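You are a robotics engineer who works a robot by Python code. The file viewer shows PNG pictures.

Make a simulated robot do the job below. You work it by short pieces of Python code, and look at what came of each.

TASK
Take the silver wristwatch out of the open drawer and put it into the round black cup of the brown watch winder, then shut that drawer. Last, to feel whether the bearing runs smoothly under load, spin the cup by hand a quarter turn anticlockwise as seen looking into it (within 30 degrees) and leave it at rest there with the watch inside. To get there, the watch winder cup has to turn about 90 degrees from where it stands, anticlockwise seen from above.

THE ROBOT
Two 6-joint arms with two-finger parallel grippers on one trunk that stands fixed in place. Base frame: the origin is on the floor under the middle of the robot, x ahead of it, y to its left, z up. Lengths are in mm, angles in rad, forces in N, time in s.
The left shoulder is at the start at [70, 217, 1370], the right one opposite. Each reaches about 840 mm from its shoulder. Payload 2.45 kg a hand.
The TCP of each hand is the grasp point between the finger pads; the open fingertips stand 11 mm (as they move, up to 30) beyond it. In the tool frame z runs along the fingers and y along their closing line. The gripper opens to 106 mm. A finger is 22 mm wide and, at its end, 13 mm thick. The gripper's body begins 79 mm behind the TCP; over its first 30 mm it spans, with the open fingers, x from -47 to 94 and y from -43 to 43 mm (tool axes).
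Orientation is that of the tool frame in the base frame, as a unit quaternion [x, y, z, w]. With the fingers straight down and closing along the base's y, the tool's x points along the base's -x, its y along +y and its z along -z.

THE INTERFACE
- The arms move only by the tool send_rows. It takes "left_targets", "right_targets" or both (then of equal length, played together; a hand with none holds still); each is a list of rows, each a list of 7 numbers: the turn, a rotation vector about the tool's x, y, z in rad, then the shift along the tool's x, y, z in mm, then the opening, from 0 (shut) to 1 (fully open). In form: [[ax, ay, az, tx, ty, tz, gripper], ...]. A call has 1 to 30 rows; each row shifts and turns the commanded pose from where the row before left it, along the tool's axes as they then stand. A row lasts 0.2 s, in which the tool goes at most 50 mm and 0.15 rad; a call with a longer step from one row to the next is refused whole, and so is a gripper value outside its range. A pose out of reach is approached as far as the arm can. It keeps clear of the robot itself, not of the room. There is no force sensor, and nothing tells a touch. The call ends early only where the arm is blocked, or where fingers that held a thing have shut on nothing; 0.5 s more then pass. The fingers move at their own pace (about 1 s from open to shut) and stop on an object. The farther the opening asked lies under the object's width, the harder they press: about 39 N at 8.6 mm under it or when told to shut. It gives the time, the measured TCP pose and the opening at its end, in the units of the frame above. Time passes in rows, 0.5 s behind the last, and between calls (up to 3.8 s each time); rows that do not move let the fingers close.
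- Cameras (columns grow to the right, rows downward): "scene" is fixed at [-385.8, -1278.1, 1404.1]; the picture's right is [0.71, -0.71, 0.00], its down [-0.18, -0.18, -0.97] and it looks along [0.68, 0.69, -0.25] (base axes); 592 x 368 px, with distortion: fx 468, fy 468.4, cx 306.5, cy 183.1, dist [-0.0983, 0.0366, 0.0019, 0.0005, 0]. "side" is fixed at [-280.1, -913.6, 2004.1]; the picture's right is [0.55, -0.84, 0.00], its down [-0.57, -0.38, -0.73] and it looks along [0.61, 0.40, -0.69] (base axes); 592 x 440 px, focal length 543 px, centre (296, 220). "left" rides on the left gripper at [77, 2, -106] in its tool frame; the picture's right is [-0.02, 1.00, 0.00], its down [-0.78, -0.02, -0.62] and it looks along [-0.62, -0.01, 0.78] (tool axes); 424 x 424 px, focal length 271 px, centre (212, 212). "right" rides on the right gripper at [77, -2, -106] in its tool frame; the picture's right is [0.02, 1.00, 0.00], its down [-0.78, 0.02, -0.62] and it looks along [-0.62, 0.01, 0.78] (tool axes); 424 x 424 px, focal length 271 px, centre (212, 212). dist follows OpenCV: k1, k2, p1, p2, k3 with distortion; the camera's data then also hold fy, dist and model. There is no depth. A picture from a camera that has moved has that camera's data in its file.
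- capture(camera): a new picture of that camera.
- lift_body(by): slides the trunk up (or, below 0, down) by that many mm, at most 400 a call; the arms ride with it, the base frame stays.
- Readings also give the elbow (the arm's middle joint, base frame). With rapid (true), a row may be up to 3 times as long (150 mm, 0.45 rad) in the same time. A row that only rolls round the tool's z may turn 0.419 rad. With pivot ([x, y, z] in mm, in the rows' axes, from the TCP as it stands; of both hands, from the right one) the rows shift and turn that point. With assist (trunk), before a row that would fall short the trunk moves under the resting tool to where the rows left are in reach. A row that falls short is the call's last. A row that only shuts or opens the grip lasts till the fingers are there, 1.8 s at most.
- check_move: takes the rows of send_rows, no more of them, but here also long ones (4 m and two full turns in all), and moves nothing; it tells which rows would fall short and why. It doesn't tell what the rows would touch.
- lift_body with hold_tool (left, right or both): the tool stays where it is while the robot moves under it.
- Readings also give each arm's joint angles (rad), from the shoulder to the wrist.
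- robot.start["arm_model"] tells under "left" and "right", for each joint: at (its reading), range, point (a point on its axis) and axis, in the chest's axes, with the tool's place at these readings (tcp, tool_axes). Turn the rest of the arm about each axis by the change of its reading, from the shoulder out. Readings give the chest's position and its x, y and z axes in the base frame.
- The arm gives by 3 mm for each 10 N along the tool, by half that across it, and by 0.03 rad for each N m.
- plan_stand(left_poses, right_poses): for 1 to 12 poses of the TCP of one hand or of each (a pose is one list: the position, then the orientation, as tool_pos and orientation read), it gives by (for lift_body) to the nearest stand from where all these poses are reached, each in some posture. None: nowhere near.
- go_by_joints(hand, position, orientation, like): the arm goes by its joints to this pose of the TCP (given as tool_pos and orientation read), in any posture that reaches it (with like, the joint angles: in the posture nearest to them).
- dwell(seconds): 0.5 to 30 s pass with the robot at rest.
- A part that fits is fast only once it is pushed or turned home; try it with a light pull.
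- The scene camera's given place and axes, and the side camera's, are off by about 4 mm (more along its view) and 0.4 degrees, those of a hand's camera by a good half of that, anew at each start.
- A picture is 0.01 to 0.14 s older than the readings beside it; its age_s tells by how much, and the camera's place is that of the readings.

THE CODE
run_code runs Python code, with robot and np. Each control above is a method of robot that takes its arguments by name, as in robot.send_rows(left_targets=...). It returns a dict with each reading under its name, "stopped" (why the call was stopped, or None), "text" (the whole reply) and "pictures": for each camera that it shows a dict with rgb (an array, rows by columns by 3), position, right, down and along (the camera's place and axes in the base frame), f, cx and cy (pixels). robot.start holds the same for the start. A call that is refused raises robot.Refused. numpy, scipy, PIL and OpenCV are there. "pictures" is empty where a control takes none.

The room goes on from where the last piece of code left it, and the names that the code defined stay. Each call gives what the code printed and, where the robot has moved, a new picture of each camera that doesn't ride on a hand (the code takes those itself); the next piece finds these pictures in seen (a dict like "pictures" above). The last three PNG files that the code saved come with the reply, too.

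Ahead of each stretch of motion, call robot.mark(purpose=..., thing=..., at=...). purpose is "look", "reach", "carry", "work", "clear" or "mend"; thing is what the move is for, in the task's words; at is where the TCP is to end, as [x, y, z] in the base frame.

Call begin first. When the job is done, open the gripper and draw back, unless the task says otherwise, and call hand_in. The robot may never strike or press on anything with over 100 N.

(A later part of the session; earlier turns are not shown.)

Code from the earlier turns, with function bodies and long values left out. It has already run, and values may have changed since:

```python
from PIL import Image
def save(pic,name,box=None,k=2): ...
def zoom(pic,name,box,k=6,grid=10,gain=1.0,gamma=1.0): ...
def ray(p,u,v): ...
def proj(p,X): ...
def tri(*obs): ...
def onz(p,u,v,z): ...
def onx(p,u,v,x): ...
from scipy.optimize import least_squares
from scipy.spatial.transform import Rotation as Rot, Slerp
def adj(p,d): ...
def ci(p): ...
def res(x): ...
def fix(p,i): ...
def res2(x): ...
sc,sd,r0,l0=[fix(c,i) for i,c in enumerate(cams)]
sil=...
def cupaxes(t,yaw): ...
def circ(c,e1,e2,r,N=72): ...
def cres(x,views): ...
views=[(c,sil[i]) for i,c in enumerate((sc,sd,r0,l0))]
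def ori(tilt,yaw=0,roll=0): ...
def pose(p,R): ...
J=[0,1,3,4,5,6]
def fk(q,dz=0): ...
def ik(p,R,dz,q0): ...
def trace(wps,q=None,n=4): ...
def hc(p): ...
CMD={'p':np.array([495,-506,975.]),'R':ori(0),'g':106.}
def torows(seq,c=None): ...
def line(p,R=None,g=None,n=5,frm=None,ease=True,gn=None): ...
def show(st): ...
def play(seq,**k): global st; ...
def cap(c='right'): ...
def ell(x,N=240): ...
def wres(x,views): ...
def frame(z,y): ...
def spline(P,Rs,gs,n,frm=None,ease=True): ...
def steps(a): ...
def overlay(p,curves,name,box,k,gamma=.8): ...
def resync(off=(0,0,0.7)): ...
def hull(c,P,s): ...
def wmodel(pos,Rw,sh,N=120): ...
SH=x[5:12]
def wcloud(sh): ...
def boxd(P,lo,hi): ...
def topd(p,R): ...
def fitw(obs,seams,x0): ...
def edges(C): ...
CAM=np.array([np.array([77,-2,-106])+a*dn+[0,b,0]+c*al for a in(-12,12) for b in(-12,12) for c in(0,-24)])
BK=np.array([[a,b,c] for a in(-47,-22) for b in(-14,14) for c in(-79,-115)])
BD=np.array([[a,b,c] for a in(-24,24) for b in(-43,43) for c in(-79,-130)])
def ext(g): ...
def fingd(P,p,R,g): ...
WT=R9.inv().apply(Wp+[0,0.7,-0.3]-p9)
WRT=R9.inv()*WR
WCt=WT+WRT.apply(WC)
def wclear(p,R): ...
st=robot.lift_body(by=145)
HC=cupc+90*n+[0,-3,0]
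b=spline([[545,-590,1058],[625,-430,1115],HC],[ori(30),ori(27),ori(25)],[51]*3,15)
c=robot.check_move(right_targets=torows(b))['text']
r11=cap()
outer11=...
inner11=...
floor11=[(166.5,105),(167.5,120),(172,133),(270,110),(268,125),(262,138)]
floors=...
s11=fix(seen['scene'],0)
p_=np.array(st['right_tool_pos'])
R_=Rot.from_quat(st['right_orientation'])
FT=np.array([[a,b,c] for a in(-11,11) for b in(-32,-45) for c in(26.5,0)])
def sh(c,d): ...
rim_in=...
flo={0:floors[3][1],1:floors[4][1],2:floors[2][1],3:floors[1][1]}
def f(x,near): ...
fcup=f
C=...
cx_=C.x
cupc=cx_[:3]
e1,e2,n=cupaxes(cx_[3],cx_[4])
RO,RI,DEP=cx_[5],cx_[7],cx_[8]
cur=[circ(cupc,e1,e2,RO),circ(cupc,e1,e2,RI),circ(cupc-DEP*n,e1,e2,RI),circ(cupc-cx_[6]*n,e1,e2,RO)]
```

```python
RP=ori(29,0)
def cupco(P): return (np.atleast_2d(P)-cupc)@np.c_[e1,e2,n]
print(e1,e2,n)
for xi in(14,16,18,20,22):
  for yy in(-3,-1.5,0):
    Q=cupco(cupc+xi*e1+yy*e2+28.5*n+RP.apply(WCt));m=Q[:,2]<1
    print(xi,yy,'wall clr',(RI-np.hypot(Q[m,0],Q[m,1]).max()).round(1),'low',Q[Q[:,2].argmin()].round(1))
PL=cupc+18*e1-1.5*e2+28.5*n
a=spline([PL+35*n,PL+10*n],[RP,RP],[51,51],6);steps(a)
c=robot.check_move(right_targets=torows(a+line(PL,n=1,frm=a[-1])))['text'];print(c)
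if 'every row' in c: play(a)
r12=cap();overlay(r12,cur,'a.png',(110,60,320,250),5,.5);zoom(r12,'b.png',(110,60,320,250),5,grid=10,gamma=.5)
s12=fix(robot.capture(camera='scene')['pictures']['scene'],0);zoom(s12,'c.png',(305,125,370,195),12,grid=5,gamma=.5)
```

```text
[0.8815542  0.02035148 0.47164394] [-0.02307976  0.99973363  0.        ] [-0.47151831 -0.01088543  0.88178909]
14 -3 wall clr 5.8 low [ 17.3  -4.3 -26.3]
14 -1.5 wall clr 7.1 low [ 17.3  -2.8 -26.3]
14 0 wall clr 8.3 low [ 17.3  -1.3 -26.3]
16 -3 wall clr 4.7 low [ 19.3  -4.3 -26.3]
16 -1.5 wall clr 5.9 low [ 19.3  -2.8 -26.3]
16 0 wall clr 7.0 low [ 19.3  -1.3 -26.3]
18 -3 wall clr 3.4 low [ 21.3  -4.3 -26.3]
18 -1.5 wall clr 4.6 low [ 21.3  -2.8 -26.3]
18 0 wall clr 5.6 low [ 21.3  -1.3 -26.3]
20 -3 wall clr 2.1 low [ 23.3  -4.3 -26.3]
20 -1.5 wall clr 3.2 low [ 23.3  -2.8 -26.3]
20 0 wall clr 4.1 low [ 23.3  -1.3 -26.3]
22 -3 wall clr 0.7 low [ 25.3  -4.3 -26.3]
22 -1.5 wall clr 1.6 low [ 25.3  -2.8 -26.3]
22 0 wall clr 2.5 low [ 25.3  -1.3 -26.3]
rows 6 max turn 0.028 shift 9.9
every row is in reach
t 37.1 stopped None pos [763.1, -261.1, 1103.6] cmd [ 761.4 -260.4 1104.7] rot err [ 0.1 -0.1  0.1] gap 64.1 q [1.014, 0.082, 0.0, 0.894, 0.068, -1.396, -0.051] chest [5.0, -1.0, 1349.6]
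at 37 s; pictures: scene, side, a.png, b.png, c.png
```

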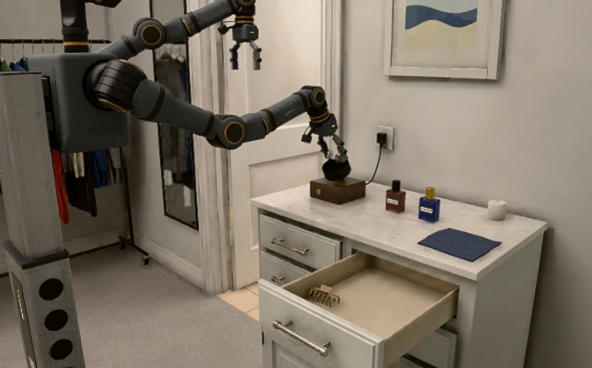

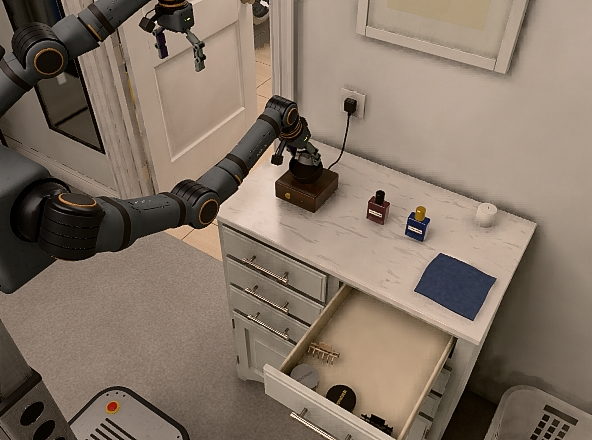

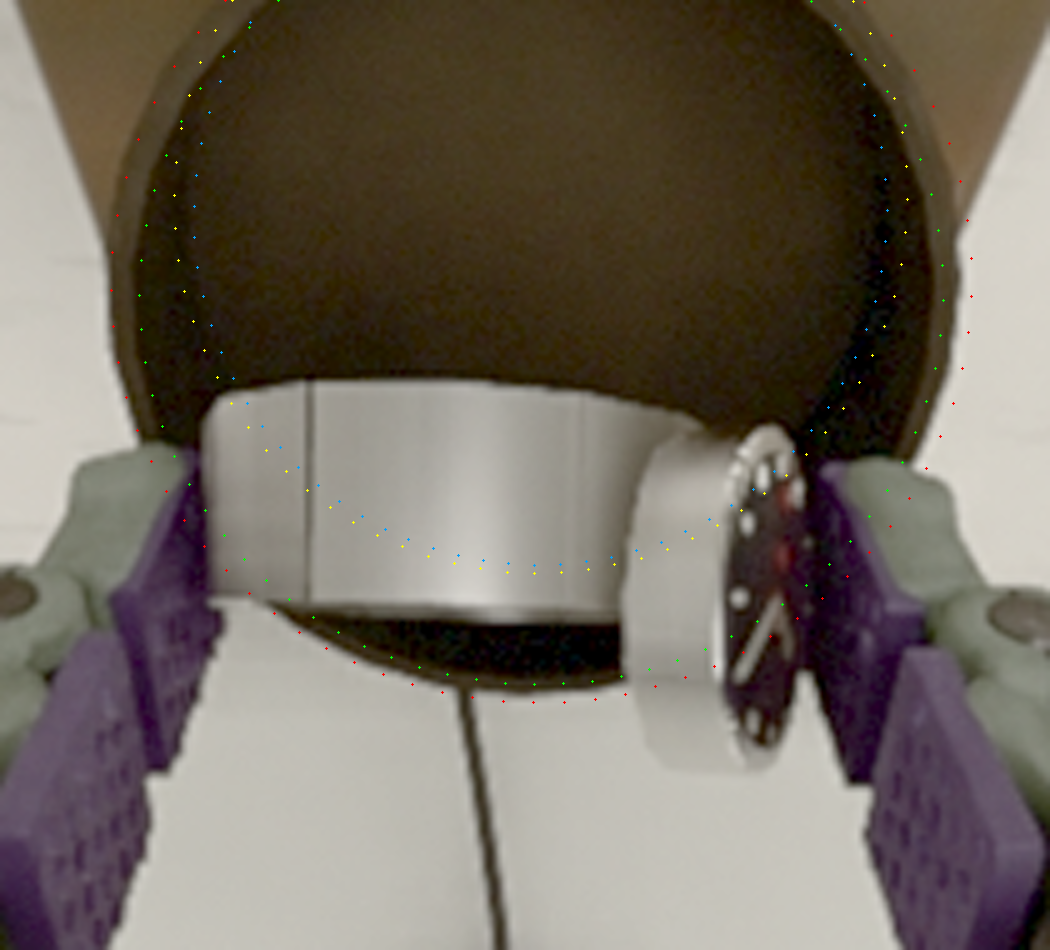

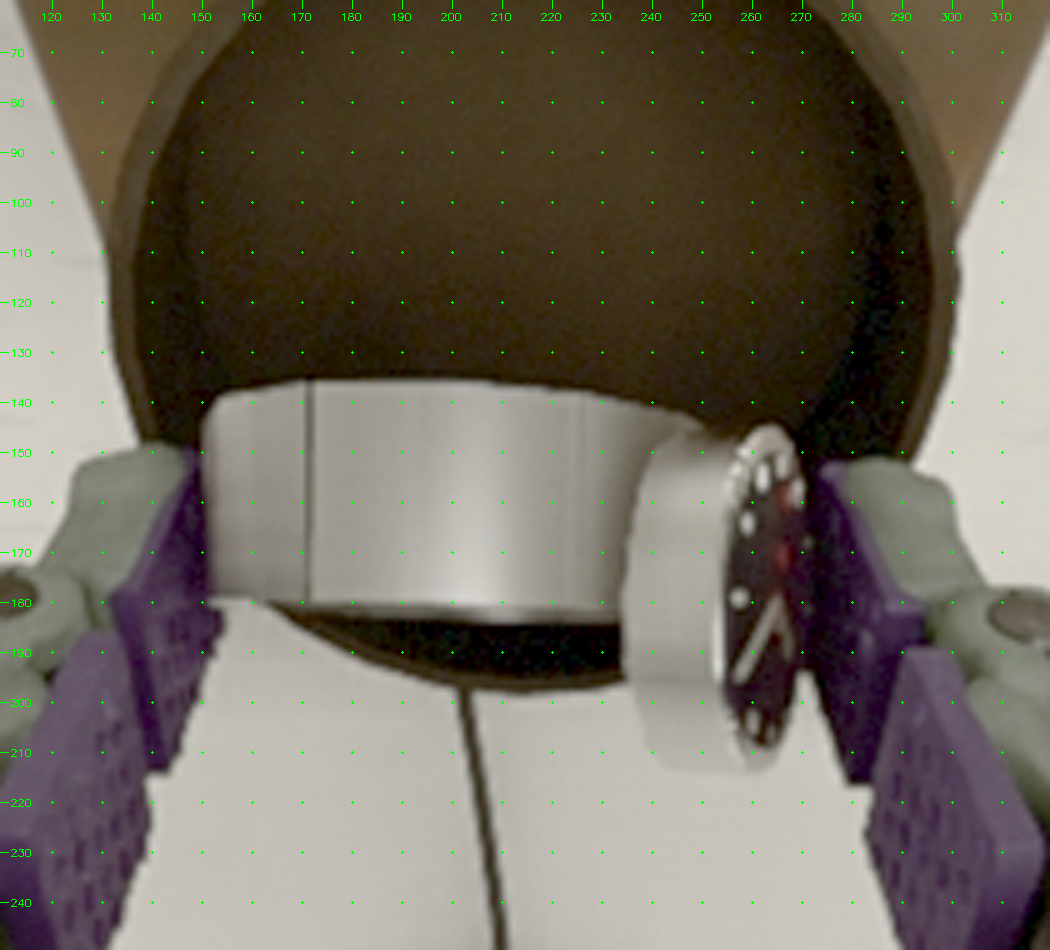

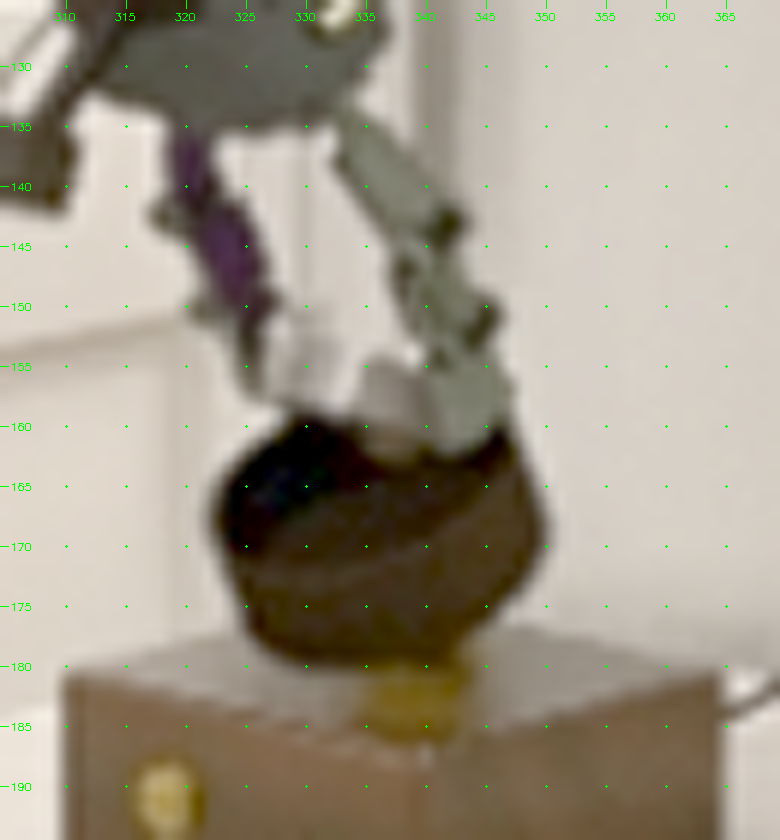

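```python
outer12=[(151,62),(141,77),(133.5,97),(131,115),(132.5,133),(137,147),(166,182.3),(180,190.3),(195,196),(214,198),(232,196.3),(293.5,150),(299.5,132),(301.5,116),(299.5,99),(293,80),(283,63)]
inner12=[(160,62),(147,78),(138.5,98),(136,115),(137.5,133),(141,145),(289,150),(295,131),(296.5,117),(294.5,100),(287,80),(274,62)]
C=least_squares(fcup,cx_,args=([(r11,outer11,inner11),(r12,outer12,inner12)],),x_scale=[1,1,1,.02,.02]+[1]*12);cx_=C.x
print(cx_.round(2),np.degrees(cx_[3:5]),C.fun.std())
cupc=cx_[:3];e1,e2,n=cupaxes(cx_[3],cx_[4]);RO,RI,DEP=cx_[5],cx_[7],cx_[8]
p_=np.array(st['right_tool_pos']);R_=Rot.from_quat(st['right_orientation'])
print('tcp in cup',cupco(p_))
for ro in(45,46,47):
    def f(x):
        a,b,nn=cupaxes(x[3],x[4]);return np.array(hull(r12,circ(x[:3],a,b,ro),outer12)+hull(r12,circ(x[:3],a,b,ro-3),inner12)+[x[4]/.02,(x[3]-.5)/.05])
    s=least_squares(f,cx_[:5],x_scale=[1,1,1,.02,.02]);print(ro,s.x.round(2),np.degrees(s.x[3]),s.fun.std(),(p_-s.x[:3])@np.array(cupaxes(*s.x[3:])).T)
```

```text
[ 765.05 -259.36 1060.56    0.48    0.01   46.29   31.81   43.58   29.83
    1.3     0.78    1.46    0.32   -2.14    0.34   -1.05    2.5 ] [27.53849433  0.7484348 ] 1.2504102383359632
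tcp in cup [[18.15397744 -1.71073591 39.07917717]]
45 [ 761.2  -259.7  1063.46    0.48    0.  ] 27.243603954957003 0.5509059123684834 [20.05819353 -1.39838043 34.81544433]
46 [ 763.91 -259.64 1061.3     0.48    0.  ] 27.26252598307798 0.49512606309526347 [18.65959795 -1.46066362 37.97304515]
47 [ 766.61 -259.57 1059.13    0.48    0.  ] 27.281370452818667 0.44340825894862806 [17.26305851 -1.52334774 41.13203688]
at 37 s; pictures: none, as the robot has not moved
```

```python
a=line(CMD['p']-12*n+1.0*e2-1*e1,n=3)
a+=line(a[-1][0],g=61,n=1,frm=a[-1]);a+=line(a[-1][0],g=65,n=1,frm=a[-1]);a+=line(a[-1][0],g=78,n=1,frm=a[-1])
play(a)
r13=cap();zoom(r13,'a.png',(90,0,340,250),4,grid=10,gamma=.6)
s13=fix(robot.capture(camera='scene')['pictures']['scene'],0);zoom(s13,'c.png',(305,125,370,205),12,grid=5,gamma=.5)
```

```text
t 38.3 stopped None pos [766.6, -259.8, 1093.8] cmd [ 766.  -259.4 1093.6] rot err [0.3 0.  0.1] gap 77.2 q [1.033, 0.079, 0.0, 0.826, 0.066, -1.351, -0.052] chest [4.6, -0.8, 1349.6]
at 38 s; pictures: scene, side, a.png, c.png
```

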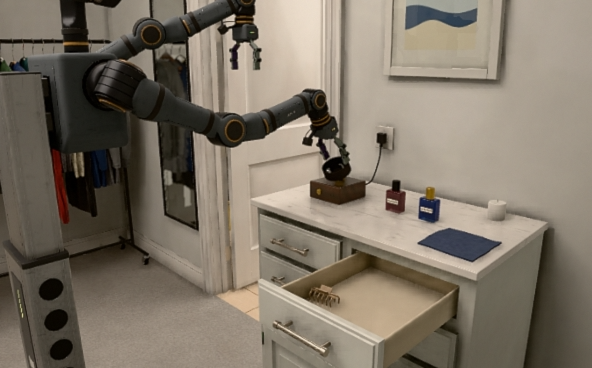

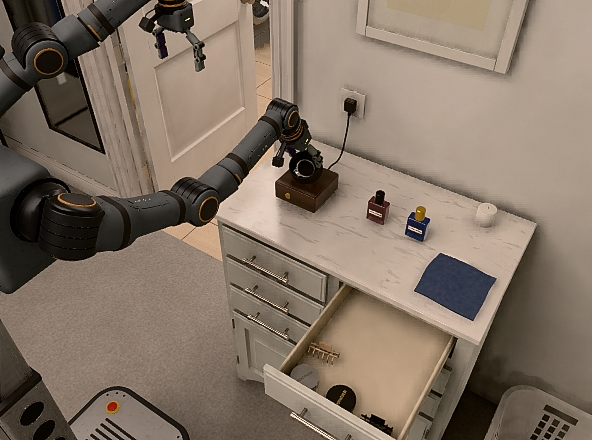

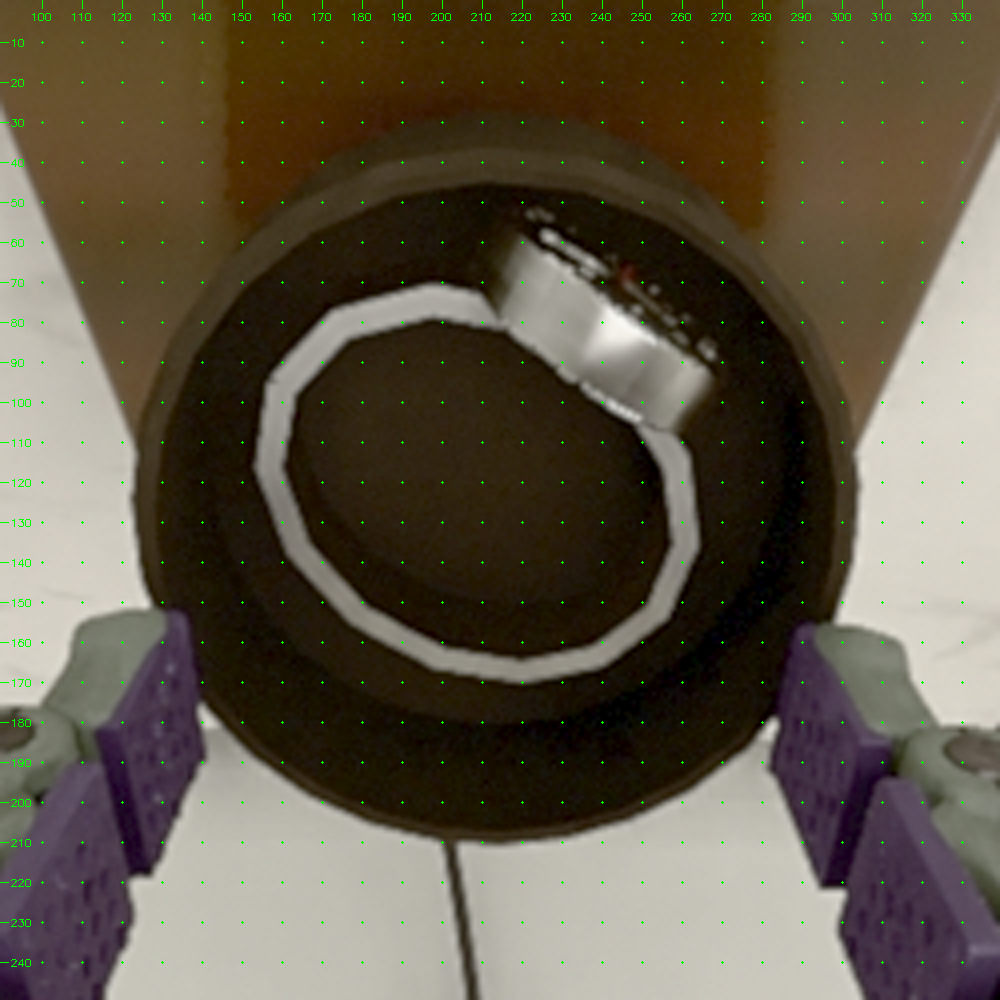

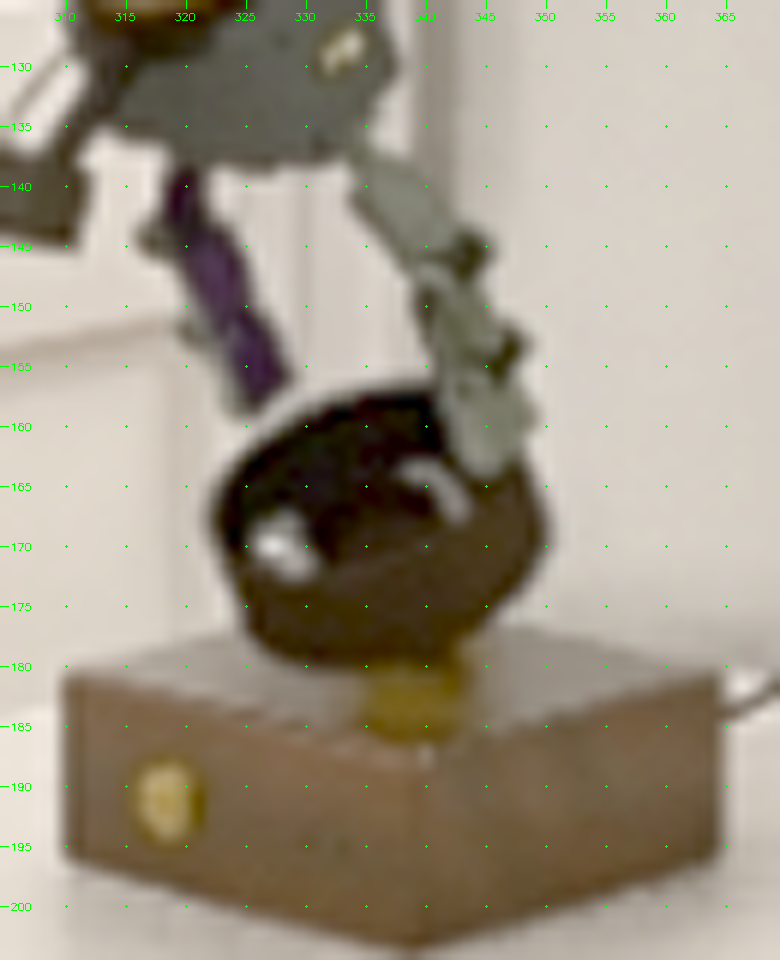

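```python
o=robot.capture(camera='right');print(o['text'],o['taken']);r14=hc(o['pictures']['right'])
from scipy.ndimage import map_coordinates
def rect(p,h,k=8,half=52,gamma=.5):
    g=np.arange(-half,half,1/k);A,B=np.meshgrid(-g,-g,indexing='ij')
    P=cupc+h*n+A.reshape(-1,1)*e1+B.reshape(-1,1)*e2;uv=proj(p,P)
    im=np.stack([map_coordinates(np.asarray(p['rgb'],float)[:,:,c],[uv[:,1],uv[:,0]],order=3) for c in range(3)],-1).reshape(len(g),len(g),3)
    return (255*np.clip(im/255,0,1)**gamma).astype(np.uint8)
Image.fromarray(np.hstack([rect(r13,-11.5,6),rect(r14,-11.5,6)])).save('a.png')
def st_(im): return np.clip((im.astype(float)-20)*2.4,0,255).astype(np.uint8)
Image.fromarray(np.hstack([st_(rect(r11,0,6)),st_(rect(r12,0,6))])).save('b.png')
Image.fromarray(np.hstack([st_(rect(r13,0,6)),st_(rect(r14,0,6))])).save('c.png')
```

```text
taken
at 38 s; pictures: a.png, b.png, c.png
```

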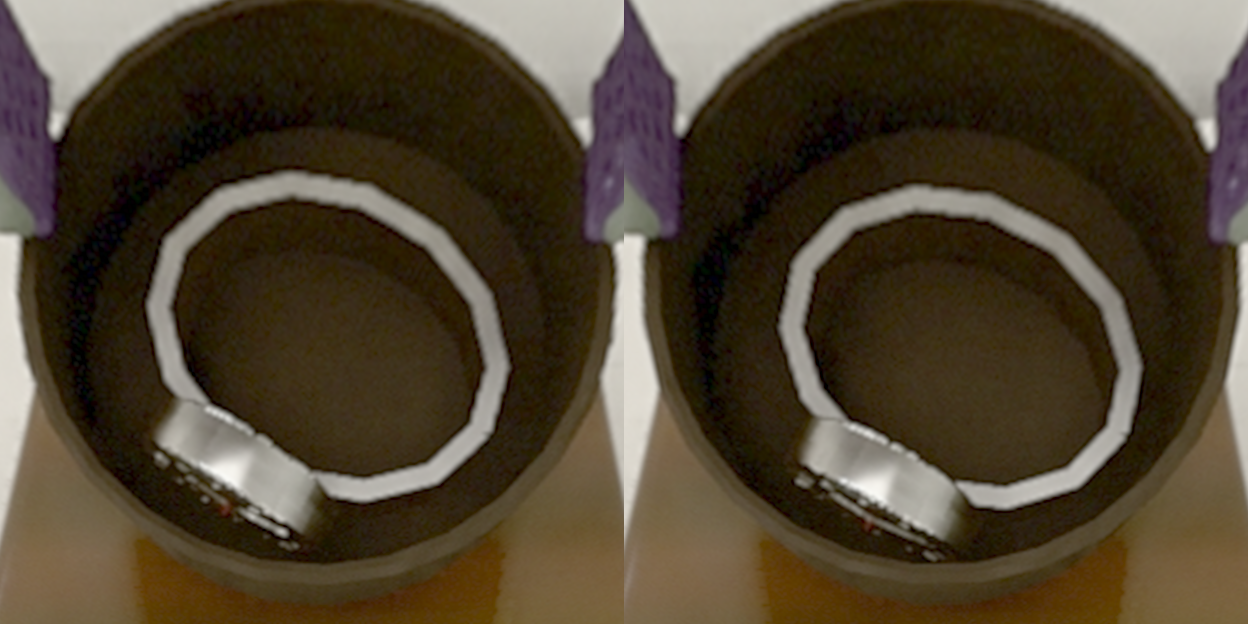

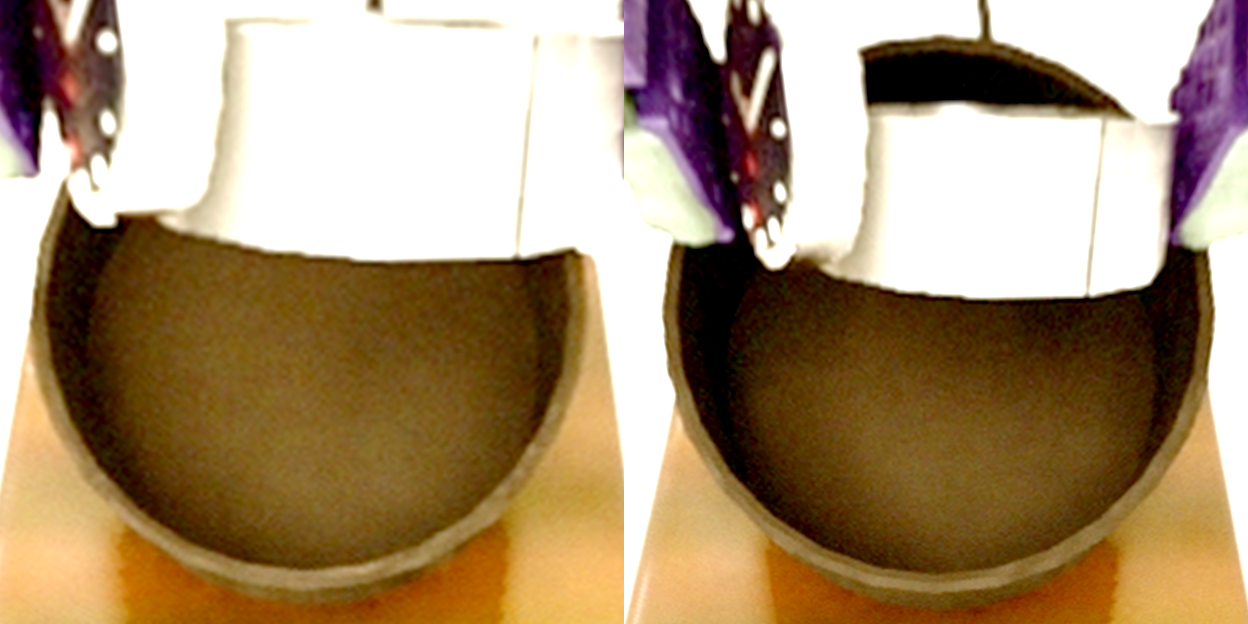

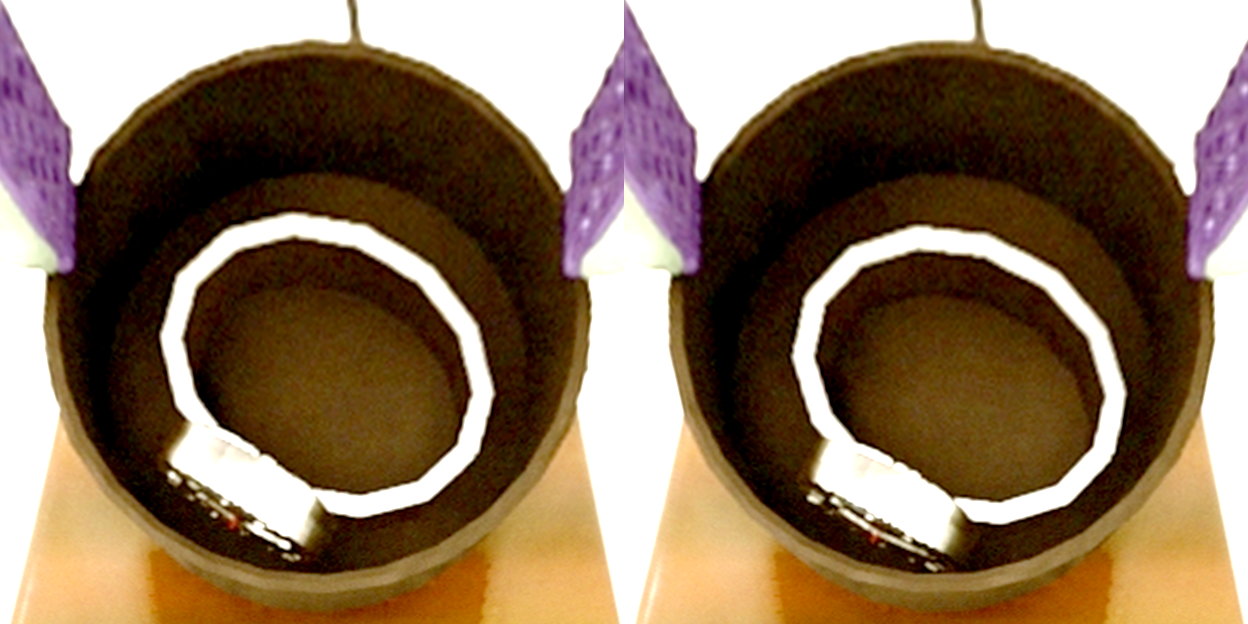

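```python
from scipy.ndimage import gaussian_filter1d
def profile(p,r0_,r1_,sign,a0=100,a1=260):
    A=np.radians(np.arange(a0,a1,0.5));Rr=np.arange(r0_,r1_,0.05)
    P=cupc+Rr[None,:,None]*(np.cos(A)[:,None,None]*e1+np.sin(A)[:,None,None]*e2);uv=proj(p,P.reshape(-1,3))
    g=np.asarray(p['rgb'],float).mean(2);im=map_coordinates(g,[uv[:,1],uv[:,0]],order=3).reshape(len(A),len(Rr))
    d=sign*gaussian_filter1d(gaussian_filter1d(im,1.5,axis=0),6,axis=1,order=1)
    i=d.argmax(1);r=[]
    for k,ii in enumerate(i):
        s=slice(max(0,ii-14),ii+15);w_=np.clip(d[k,s],0,None)**2;r.append((w_*Rr[s]).sum()/(w_.sum()+1e-9))
    r=np.array(r);return A,r-np.polyval(np.polyfit(A-A.mean(),r,5),A-A.mean())
def phases(p,nm,**k):
    A,r=profile(p,41.8,45.3,1,**k)
    out={N:(r*np.exp(1j*N*A)).mean()*2 for N in range(18,42)}
    b=max(out,key=lambda N:abs(out[N]))
    print(nm,'best N',b,[(N,round(abs(out[N]),3),round(np.degrees(np.angle(out[N]))/N,1)) for N in(24,28,32)])
for nm,p in(('r11',r11),('r12',r12),('r13',r13),('r14',r14)): phases(p,nm,a0=185,a1=268);phases(p,nm,a0=95,a1=160)
```

```text
r11 best N 27 [(24, np.float64(0.024), np.float64(-7.5)), (28, np.float64(0.095), np.float64(-0.9)), (32, np.float64(0.018), np.float64(0.5))]
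r11 best N 28 [(24, np.float64(0.032), np.float64(5.0)), (28, np.float64(0.086), np.float64(-1.9)), (32, np.float64(0.033), np.float64(3.1))]
r12 best N 30 [(24, np.float64(0.054), np.float64(4.9)), (28, np.float64(0.069), np.float64(0.1)), (32, np.float64(0.055), np.float64(-5.1))]
r12 best N 28 [(24, np.float64(0.045), np.float64(-7.1)), (28, np.float64(0.104), np.float64(-0.7)), (32, np.float64(0.032), np.float64(4.1))]
r13 best N 28 [(24, np.float64(0.019), np.float64(-4.9)), (28, np.float64(0.091), np.float64(2.4)), (32, np.float64(0.03), np.float64(-3.7))]
r13 best N 32 [(24, np.float64(0.199), np.float64(2.9)), (28, np.float64(0.048), np.float64(3.3)), (32, np.float64(0.319), np.float64(-4.8))]
r14 best N 28 [(24, np.float64(0.007), np.float64(0.9)), (28, np.float64(0.095), np.float64(-5.1)), (32, np.float64(0.018), np.float64(1.6))]
r14 best N 25 [(24, np.float64(0.258), np.float64(2.8)), (28, np.float64(0.184), np.float64(6.0)), (32, np.float64(0.119), np.float64(-4.4))]
at 38 s; pictures: none, as the robot has not moved
```

```python
qc=np.array(st['right_joint angles'])[J]
def evalpath(seq,dz,q):
    Q=[];E=0
    for p,R,g in seq:
        q,e=ik(p,R,dz,q);Q.append(q);E=max(E,e)
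    Q=np.array(Q);return E,Q
def pushpath(up,t,h,y,z):
    R=ori(t,h);o=R.apply([0,0,30.5]);frm=(CMD['p']+[0,0,up],CMD['R'],78)
    Rm=Slerp([0,1],Rot.concatenate([CMD['R'],R]))
    a=spline([[520,-335,1040],np.array([290,-415,z+22])-o,np.array([222,-450,z+5])-o,np.array([208,y+15,z])-o],[Rm(.5),R,R,R],[30,0,0,0],22,frm=frm)
    b=spline([np.array([232,y,z])-o,np.array([552,y,z])-o],[R,R],[0,0],12,frm=a[-1])
    return a,b
for up in(70,100):
  for t,h in((50,-20),(55,-15),(55,-25),(60,-20),(60,-30),(50,-30)):
    a,b=pushpath(up,t,h,-535,835);E,Q=evalpath((a+b)[::2]+b[-1:],-19+up,qc)
    print(up,t,h,'err %.0f'%E,'min',Q.min(0).round(2),'max',Q.max(0).round(2),'travel',np.abs(np.diff(Q,axis=0)).sum().round(1))
```

```text
70 50 -20 err 0 min [-1.06  0.09  0.92 -1.75 -1.44 -0.04] max [ 0.95  0.8   2.05  0.55 -0.15  2.83] travel 18.1
70 55 -15 err 9 min [-1.03  0.09  0.84 -2.17 -1.43 -0.05] max [0.94 0.76 2.05 0.26 0.13 3.  ] travel 16.6
70 55 -25 err 0 min [-1.01  0.09  0.91 -1.76 -1.43 -0.04] max [ 0.94  0.7   2.06  0.16 -0.14  2.8 ] travel 16.2
70 60 -20 err 6 min [-0.98  0.09  0.85 -2.45 -1.42 -0.04] max [ 0.94  0.66  2.05  0.19 -0.04  3.  ] travel 14.8
70 60 -30 err 0 min [-0.95  0.09  0.87 -1.8  -1.42 -0.04] max [ 0.94  0.6   2.05  0.1  -0.19  2.77] travel 14.1
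70 50 -30 err 0 min [-1.04  0.09  0.95 -1.32 -1.44 -0.04] max [ 0.95  0.75  2.06  0.13 -0.32  2.46] travel 14.5
100 50 -20 err 1 min [-0.95  0.09  0.69 -2.03 -1.41 -0.57] max [ 0.95  0.69  1.96  1.08 -0.07  3.  ] travel 19.9
100 55 -15 err 17 min [-0.92  0.09  0.54 -2.27 -1.4  -0.05] max [0.94 0.66 1.95 0.23 0.22 3.  ] travel 18.5
100 55 -25 err 0 min [-0.91  0.09  0.66 -2.01 -1.41 -0.04] max [ 0.94  0.61  1.96  0.14 -0.03  2.96] travel 16.6
100 60 -20 err 15 min [-0.87  0.09  0.68 -2.51 -1.4  -0.04] max [ 0.94  0.58  1.94  0.17 -0.11  3.  ] travel 13.7
100 60 -30 err 0 min [-0.86  0.09  0.57 -2.12 -1.4  -0.04] max [ 0.94  0.52  1.95  0.09 -0.19  2.91] travel 14.4
100 50 -30 err 0 min [-0.93  0.09  0.74 -1.52 -1.41 -0.04] max [ 0.95  0.64  1.96  0.11 -0.19  2.56] travel 14.6
at 38 s; pictures: none, as the robot has not moved
```

```python
for up in(100,):
  for t,h in((35,-20),(35,-40),(40,-30),(40,-45),(45,-40),(50,-45),(55,-45),(60,-45),(40,0),(30,0)):
    a,b=pushpath(up,t,h,-535,825);E,Q=evalpath((a+b)[::2]+b[-1:],-19+up,qc)
    print(up,t,h,'err %.0f'%E,'min',Q.min(0).round(2),'max',Q.max(0).round(2),'travel',np.abs(np.diff(Q,axis=0)).sum().round(1))
```

```text
100 35 -20 err 0 min [-0.97  0.09  0.59 -0.71 -1.46 -0.23] max [ 0.96  0.84  1.93  0.68 -0.12  1.82] travel 15.0
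100 35 -40 err 0 min [-0.92  0.09  0.63 -0.42 -1.46 -0.03] max [ 0.96  0.76  1.93  0.11 -0.43  1.67] travel 11.8
100 40 -30 err 0 min [-0.94  0.09  0.68 -0.87 -1.44 -0.04] max [ 0.95  0.74  1.94  0.24 -0.28  2.01] travel 13.8
100 40 -45 err 0 min [-0.88  0.09  0.64 -0.63 -1.45 -0.03] max [ 0.95  0.66  1.93  0.07 -0.49  1.82] travel 11.5
100 45 -40 err 0 min [-0.89  0.09  0.67 -0.96 -1.43 -0.03] max [ 0.95  0.62  1.94  0.07 -0.36  2.06] travel 12.3
100 50 -45 err 0 min [-0.84  0.09  0.6  -1.13 -1.42 -0.03] max [ 0.95  0.53  1.94  0.06 -0.37  2.17] travel 12.1
100 55 -45 err 0 min [-0.81  0.09  0.5  -1.37 -1.41 -0.03] max [ 0.94  0.47  1.93  0.06 -0.36  2.36] travel 12.6
100 60 -45 err 0 min [-0.77  0.09  0.19 -1.92 -1.4  -0.03] max [ 0.94  0.42  1.92  0.06 -0.42  2.53] travel 13.7
100 40 0 err 5 min [-0.97  0.09  0.19 -1.61 -1.43 -0.06] max [0.95 0.83 1.91 0.51 0.52 2.04] travel 16.7
100 30 0 err 7 min [-0.98  0.09  0.19  0.08 -1.47 -1.4 ] max [ 0.96  0.94  1.89  2.32 -0.07  0.4 ] travel 16.6
at 38 s; pictures: none, as the robot has not moved
```

```python
robot.mark(purpose='clear',thing='silver wristwatch',at=list(map(float,(CMD['p']+[0,0,100]).round())))
st=robot.lift_body(by=100);CMD['p']=CMD['p']+[0,0,100];show(st)
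r15=cap();phases(r15,'r15',a0=185,a1=268);Image.fromarray(np.hstack([rect(r14,-11.5,5),rect(r15,-11.5,5)])).save('a.png')
a,b=pushpath(0,43,-42,-535,830);steps(a)
RPU=ori(43,-42)
TIPS=np.array([[i,j,k] for i in(-14,14) for j in(-20,20) for k in(30.5,0,-40,-79)])
HANDP=np.vstack([TIPS,CAM,BK,BD])
print([round(boxd(p+R.apply(HANDP),[240,-840,780],[582,-481,895])) for p,R,g in a],[round(boxd(p+R.apply(HANDP),[525,-880,0],[1030,-60,942])) for p,R,g in a])
c=robot.check_move(right_targets=torows(a+b[1::2]))['text'];print(c)
if 'every row' in c:
    robot.mark(purpose='reach',thing='open drawer',at=list(map(float,a[-1][0].round())))
    play(a)
r16=cap();zoom(r16,'b.png',(0,0,424,424),2,grid=20,gamma=.8)
```

```text
t 40.3 stopped None pos [767.2, -261.0, 1188.4] cmd [ 766.  -259.4 1193.6] rot err [0.3 0.1 0.1] gap 77.2 q [1.031, 0.079, 0.0, 0.82, 0.066, -1.346, -0.052] chest [6.4, -1.6, 1450.7]
r15 best N 18 [(24, np.float64(3.113), np.float64(1.2)), (28, np.float64(2.707), np.float64(-0.9)), (32, np.float64(1.723), np.float64(-2.7))]
rows 22 max turn 0.054 shift 44.2
[364, 344, 320, 295, 268, 241, 217, 194, 172, 150, 128, 107, 87, 72, 62, 51, 39, 26, 26, 17, 10, 11] [208, 197, 183, 167, 150, 131, 112, 91, 69, 49, 49, 66, 99, 132, 164, 196, 228, 262, 282, 290, 295, 296]
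every row is in reach
t 46.0 stopped None pos [193.2, -506.2, 851.0] cmd [ 192.5 -506.1  852.3] rot err [ 0.2 -0.3  0. ] gap 0.0 q [-0.902, 0.614, 0.0, 1.578, -0.836, -0.489, 2.018] chest [2.5, -2.7, 1450.1]
at 46 s; pictures: scene, side, a.png, b.png
```

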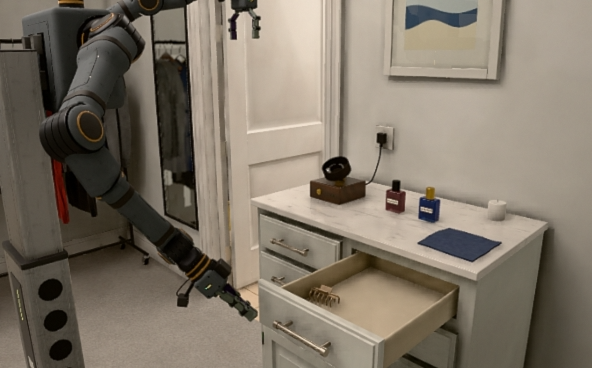

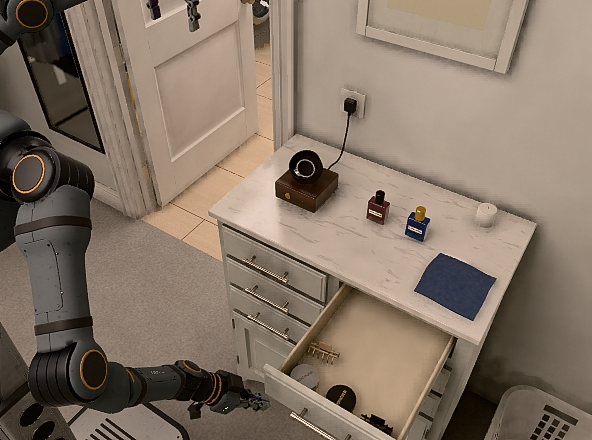

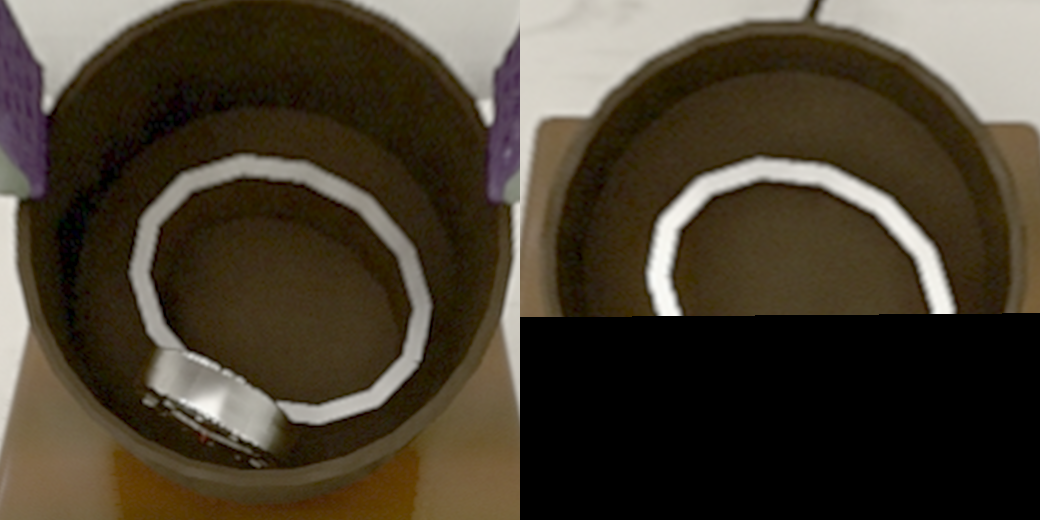

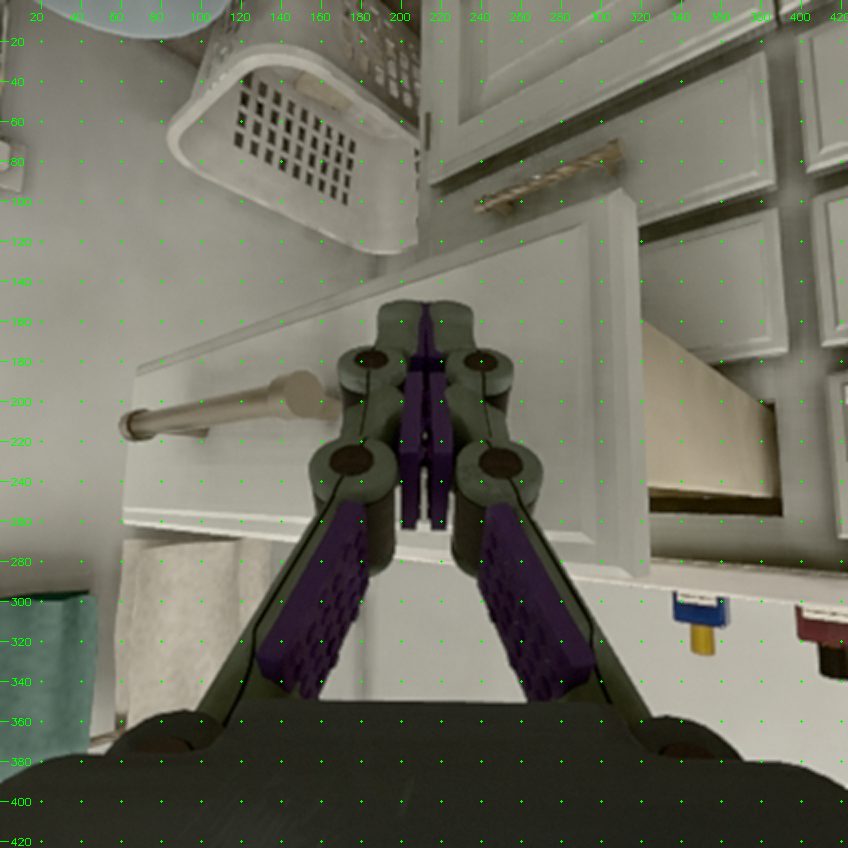

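```python
o=RPU.apply([0,0,30.5])
xs=[218,228,240,257,280,307,336,365,394,423,451,477,499,517,531,540]
ys=[-529,-535]+[-535]*14
b=[(np.array([x_,y_,830])-o,RPU,0) for x_,y_ in zip(xs,ys)]
robot.mark(purpose='work',thing='open drawer',at=list(map(float,(np.array([551,-535,830])-o).round())))
play(b)
r17=cap();zoom(r17,'a.png',(0,0,424,424),2.5,grid=20,gamma=.8)
s17=fix(robot.capture(camera='scene')['pictures']['scene'],0);d17=fix(robot.capture(camera='side')['pictures']['side'],1)
zoom(s17,'b.png',(320,235,480,340),7,grid=10);zoom(d17,'c.png',(310,265,470,385),7,grid=10)
```

```text
t 49.6 stopped None pos [524.3, -523.0, 850.9] cmd [ 524.5 -521.1  852.3] rot err [ 0.3 -0.2  0.1] gap 0.0 q [0.208, 0.389, 0.0, 0.817, -0.265, -0.475, 0.972] chest [4.1, -2.6, 1449.6]
at 50 s; pictures: scene, side, a.png, b.png, c.png
```

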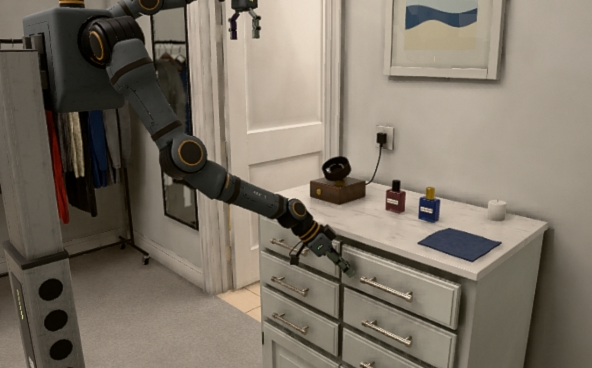

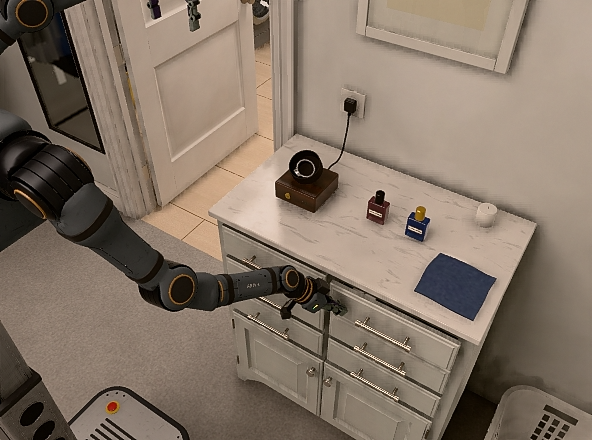

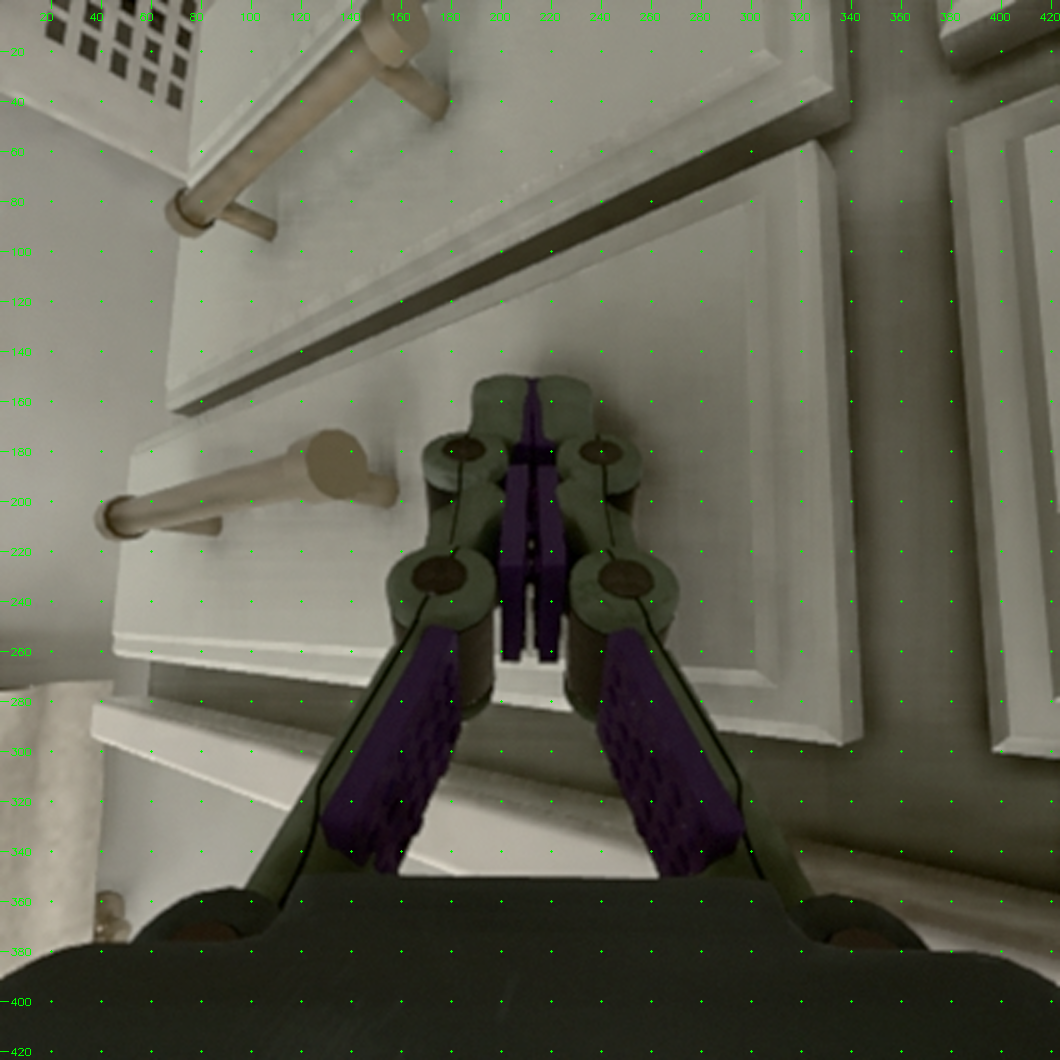

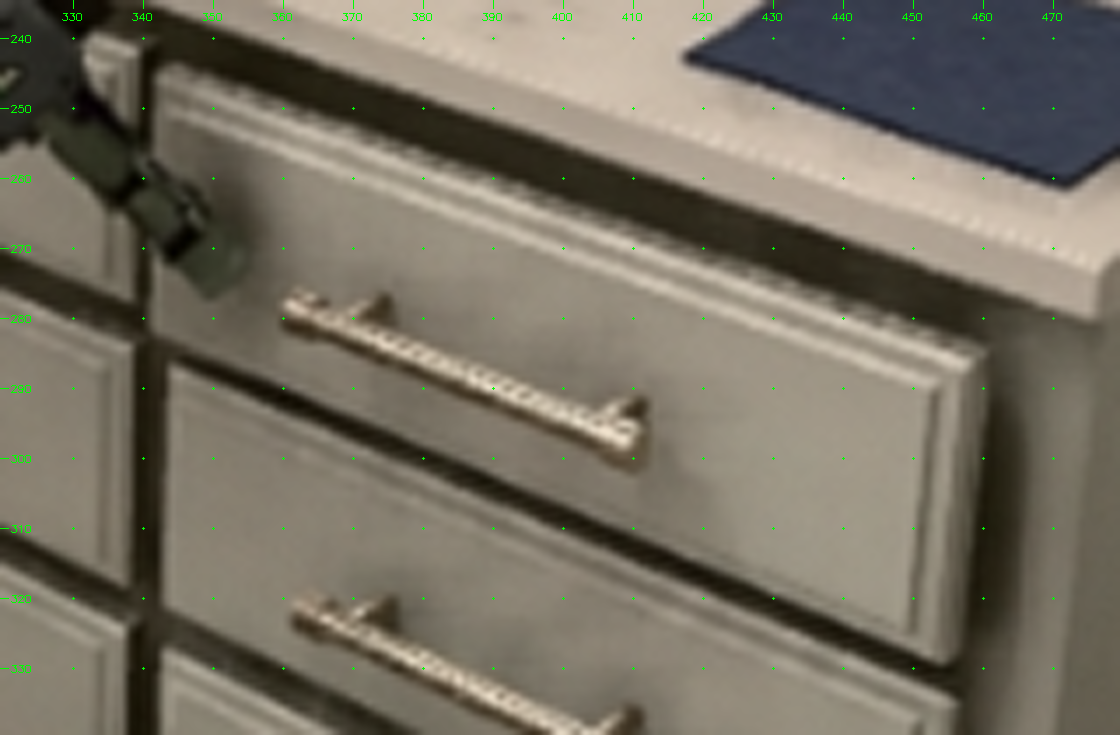

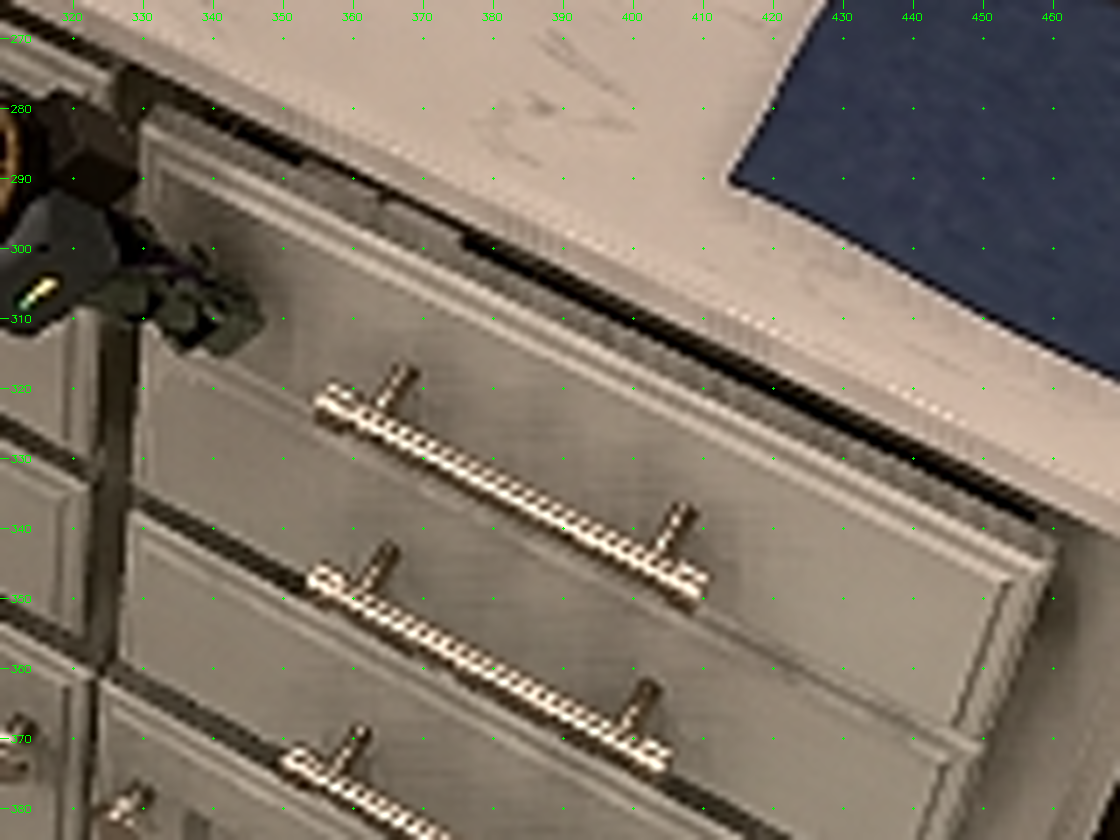

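```python
def ony(p,u,v,y):
    o_,d=ray(p,u,v);return (o_+d*(y-o_[1])/d[1]).round(1)
A1,A2=ony(r17,134,186,-583),ony(r17,157,12,-583);print('handle ends',A1,A2)
print('panel corners',ony(r17,325,56,-481.5),ony(r17,333,36,-481.5),ony(r17,337,297,-481.5),ony(r17,397,299,-461))
print(tri((s17,361.5,279),(d17,356,322.5)),tri((s17,363,322.7),(d17,354.7,347.7)))
gap=float(np.clip(A2[0]-A1[0],5,12));print(gap)
play(line(CMD['p']+[gap+2,0,0],n=3))
r18=cap();zoom(r18,'a.png',(0,0,424,424),2.5,grid=20,gamma=.8)
s18=fix(robot.capture(camera='scene')['pictures']['scene'],0);d18=fix(robot.capture(camera='side')['pictures']['side'],1)
zoom(d18,'c.png',(310,265,470,385),7,grid=10)
```

```text
handle ends [ 519.1 -583.   835.4] [ 529.3 -583.   705.1]
panel corners [ 569.4 -481.5  767.6] [ 586.2 -481.5  744.2] [ 569.8 -481.5  895.5] [ 596.5 -461.   897. ]
(array([ 514.1, -587. ,  839.9]), [0.3, 0.3]) (array([ 531.3, -585.2,  700.2]), [0.2, 0.2])
10.199999999999932
t 50.8 stopped None pos [536.4, -522.9, 851.6] cmd [ 536.7 -521.1  852.3] rot err [ 0.3 -0.2  0.1] gap 0.0 q [0.272, 0.377, 0.0, 0.73, -0.286, -0.445, 0.967] chest [3.6, -2.3, 1449.5]
at 51 s; pictures: scene, side, a.png, c.png
```

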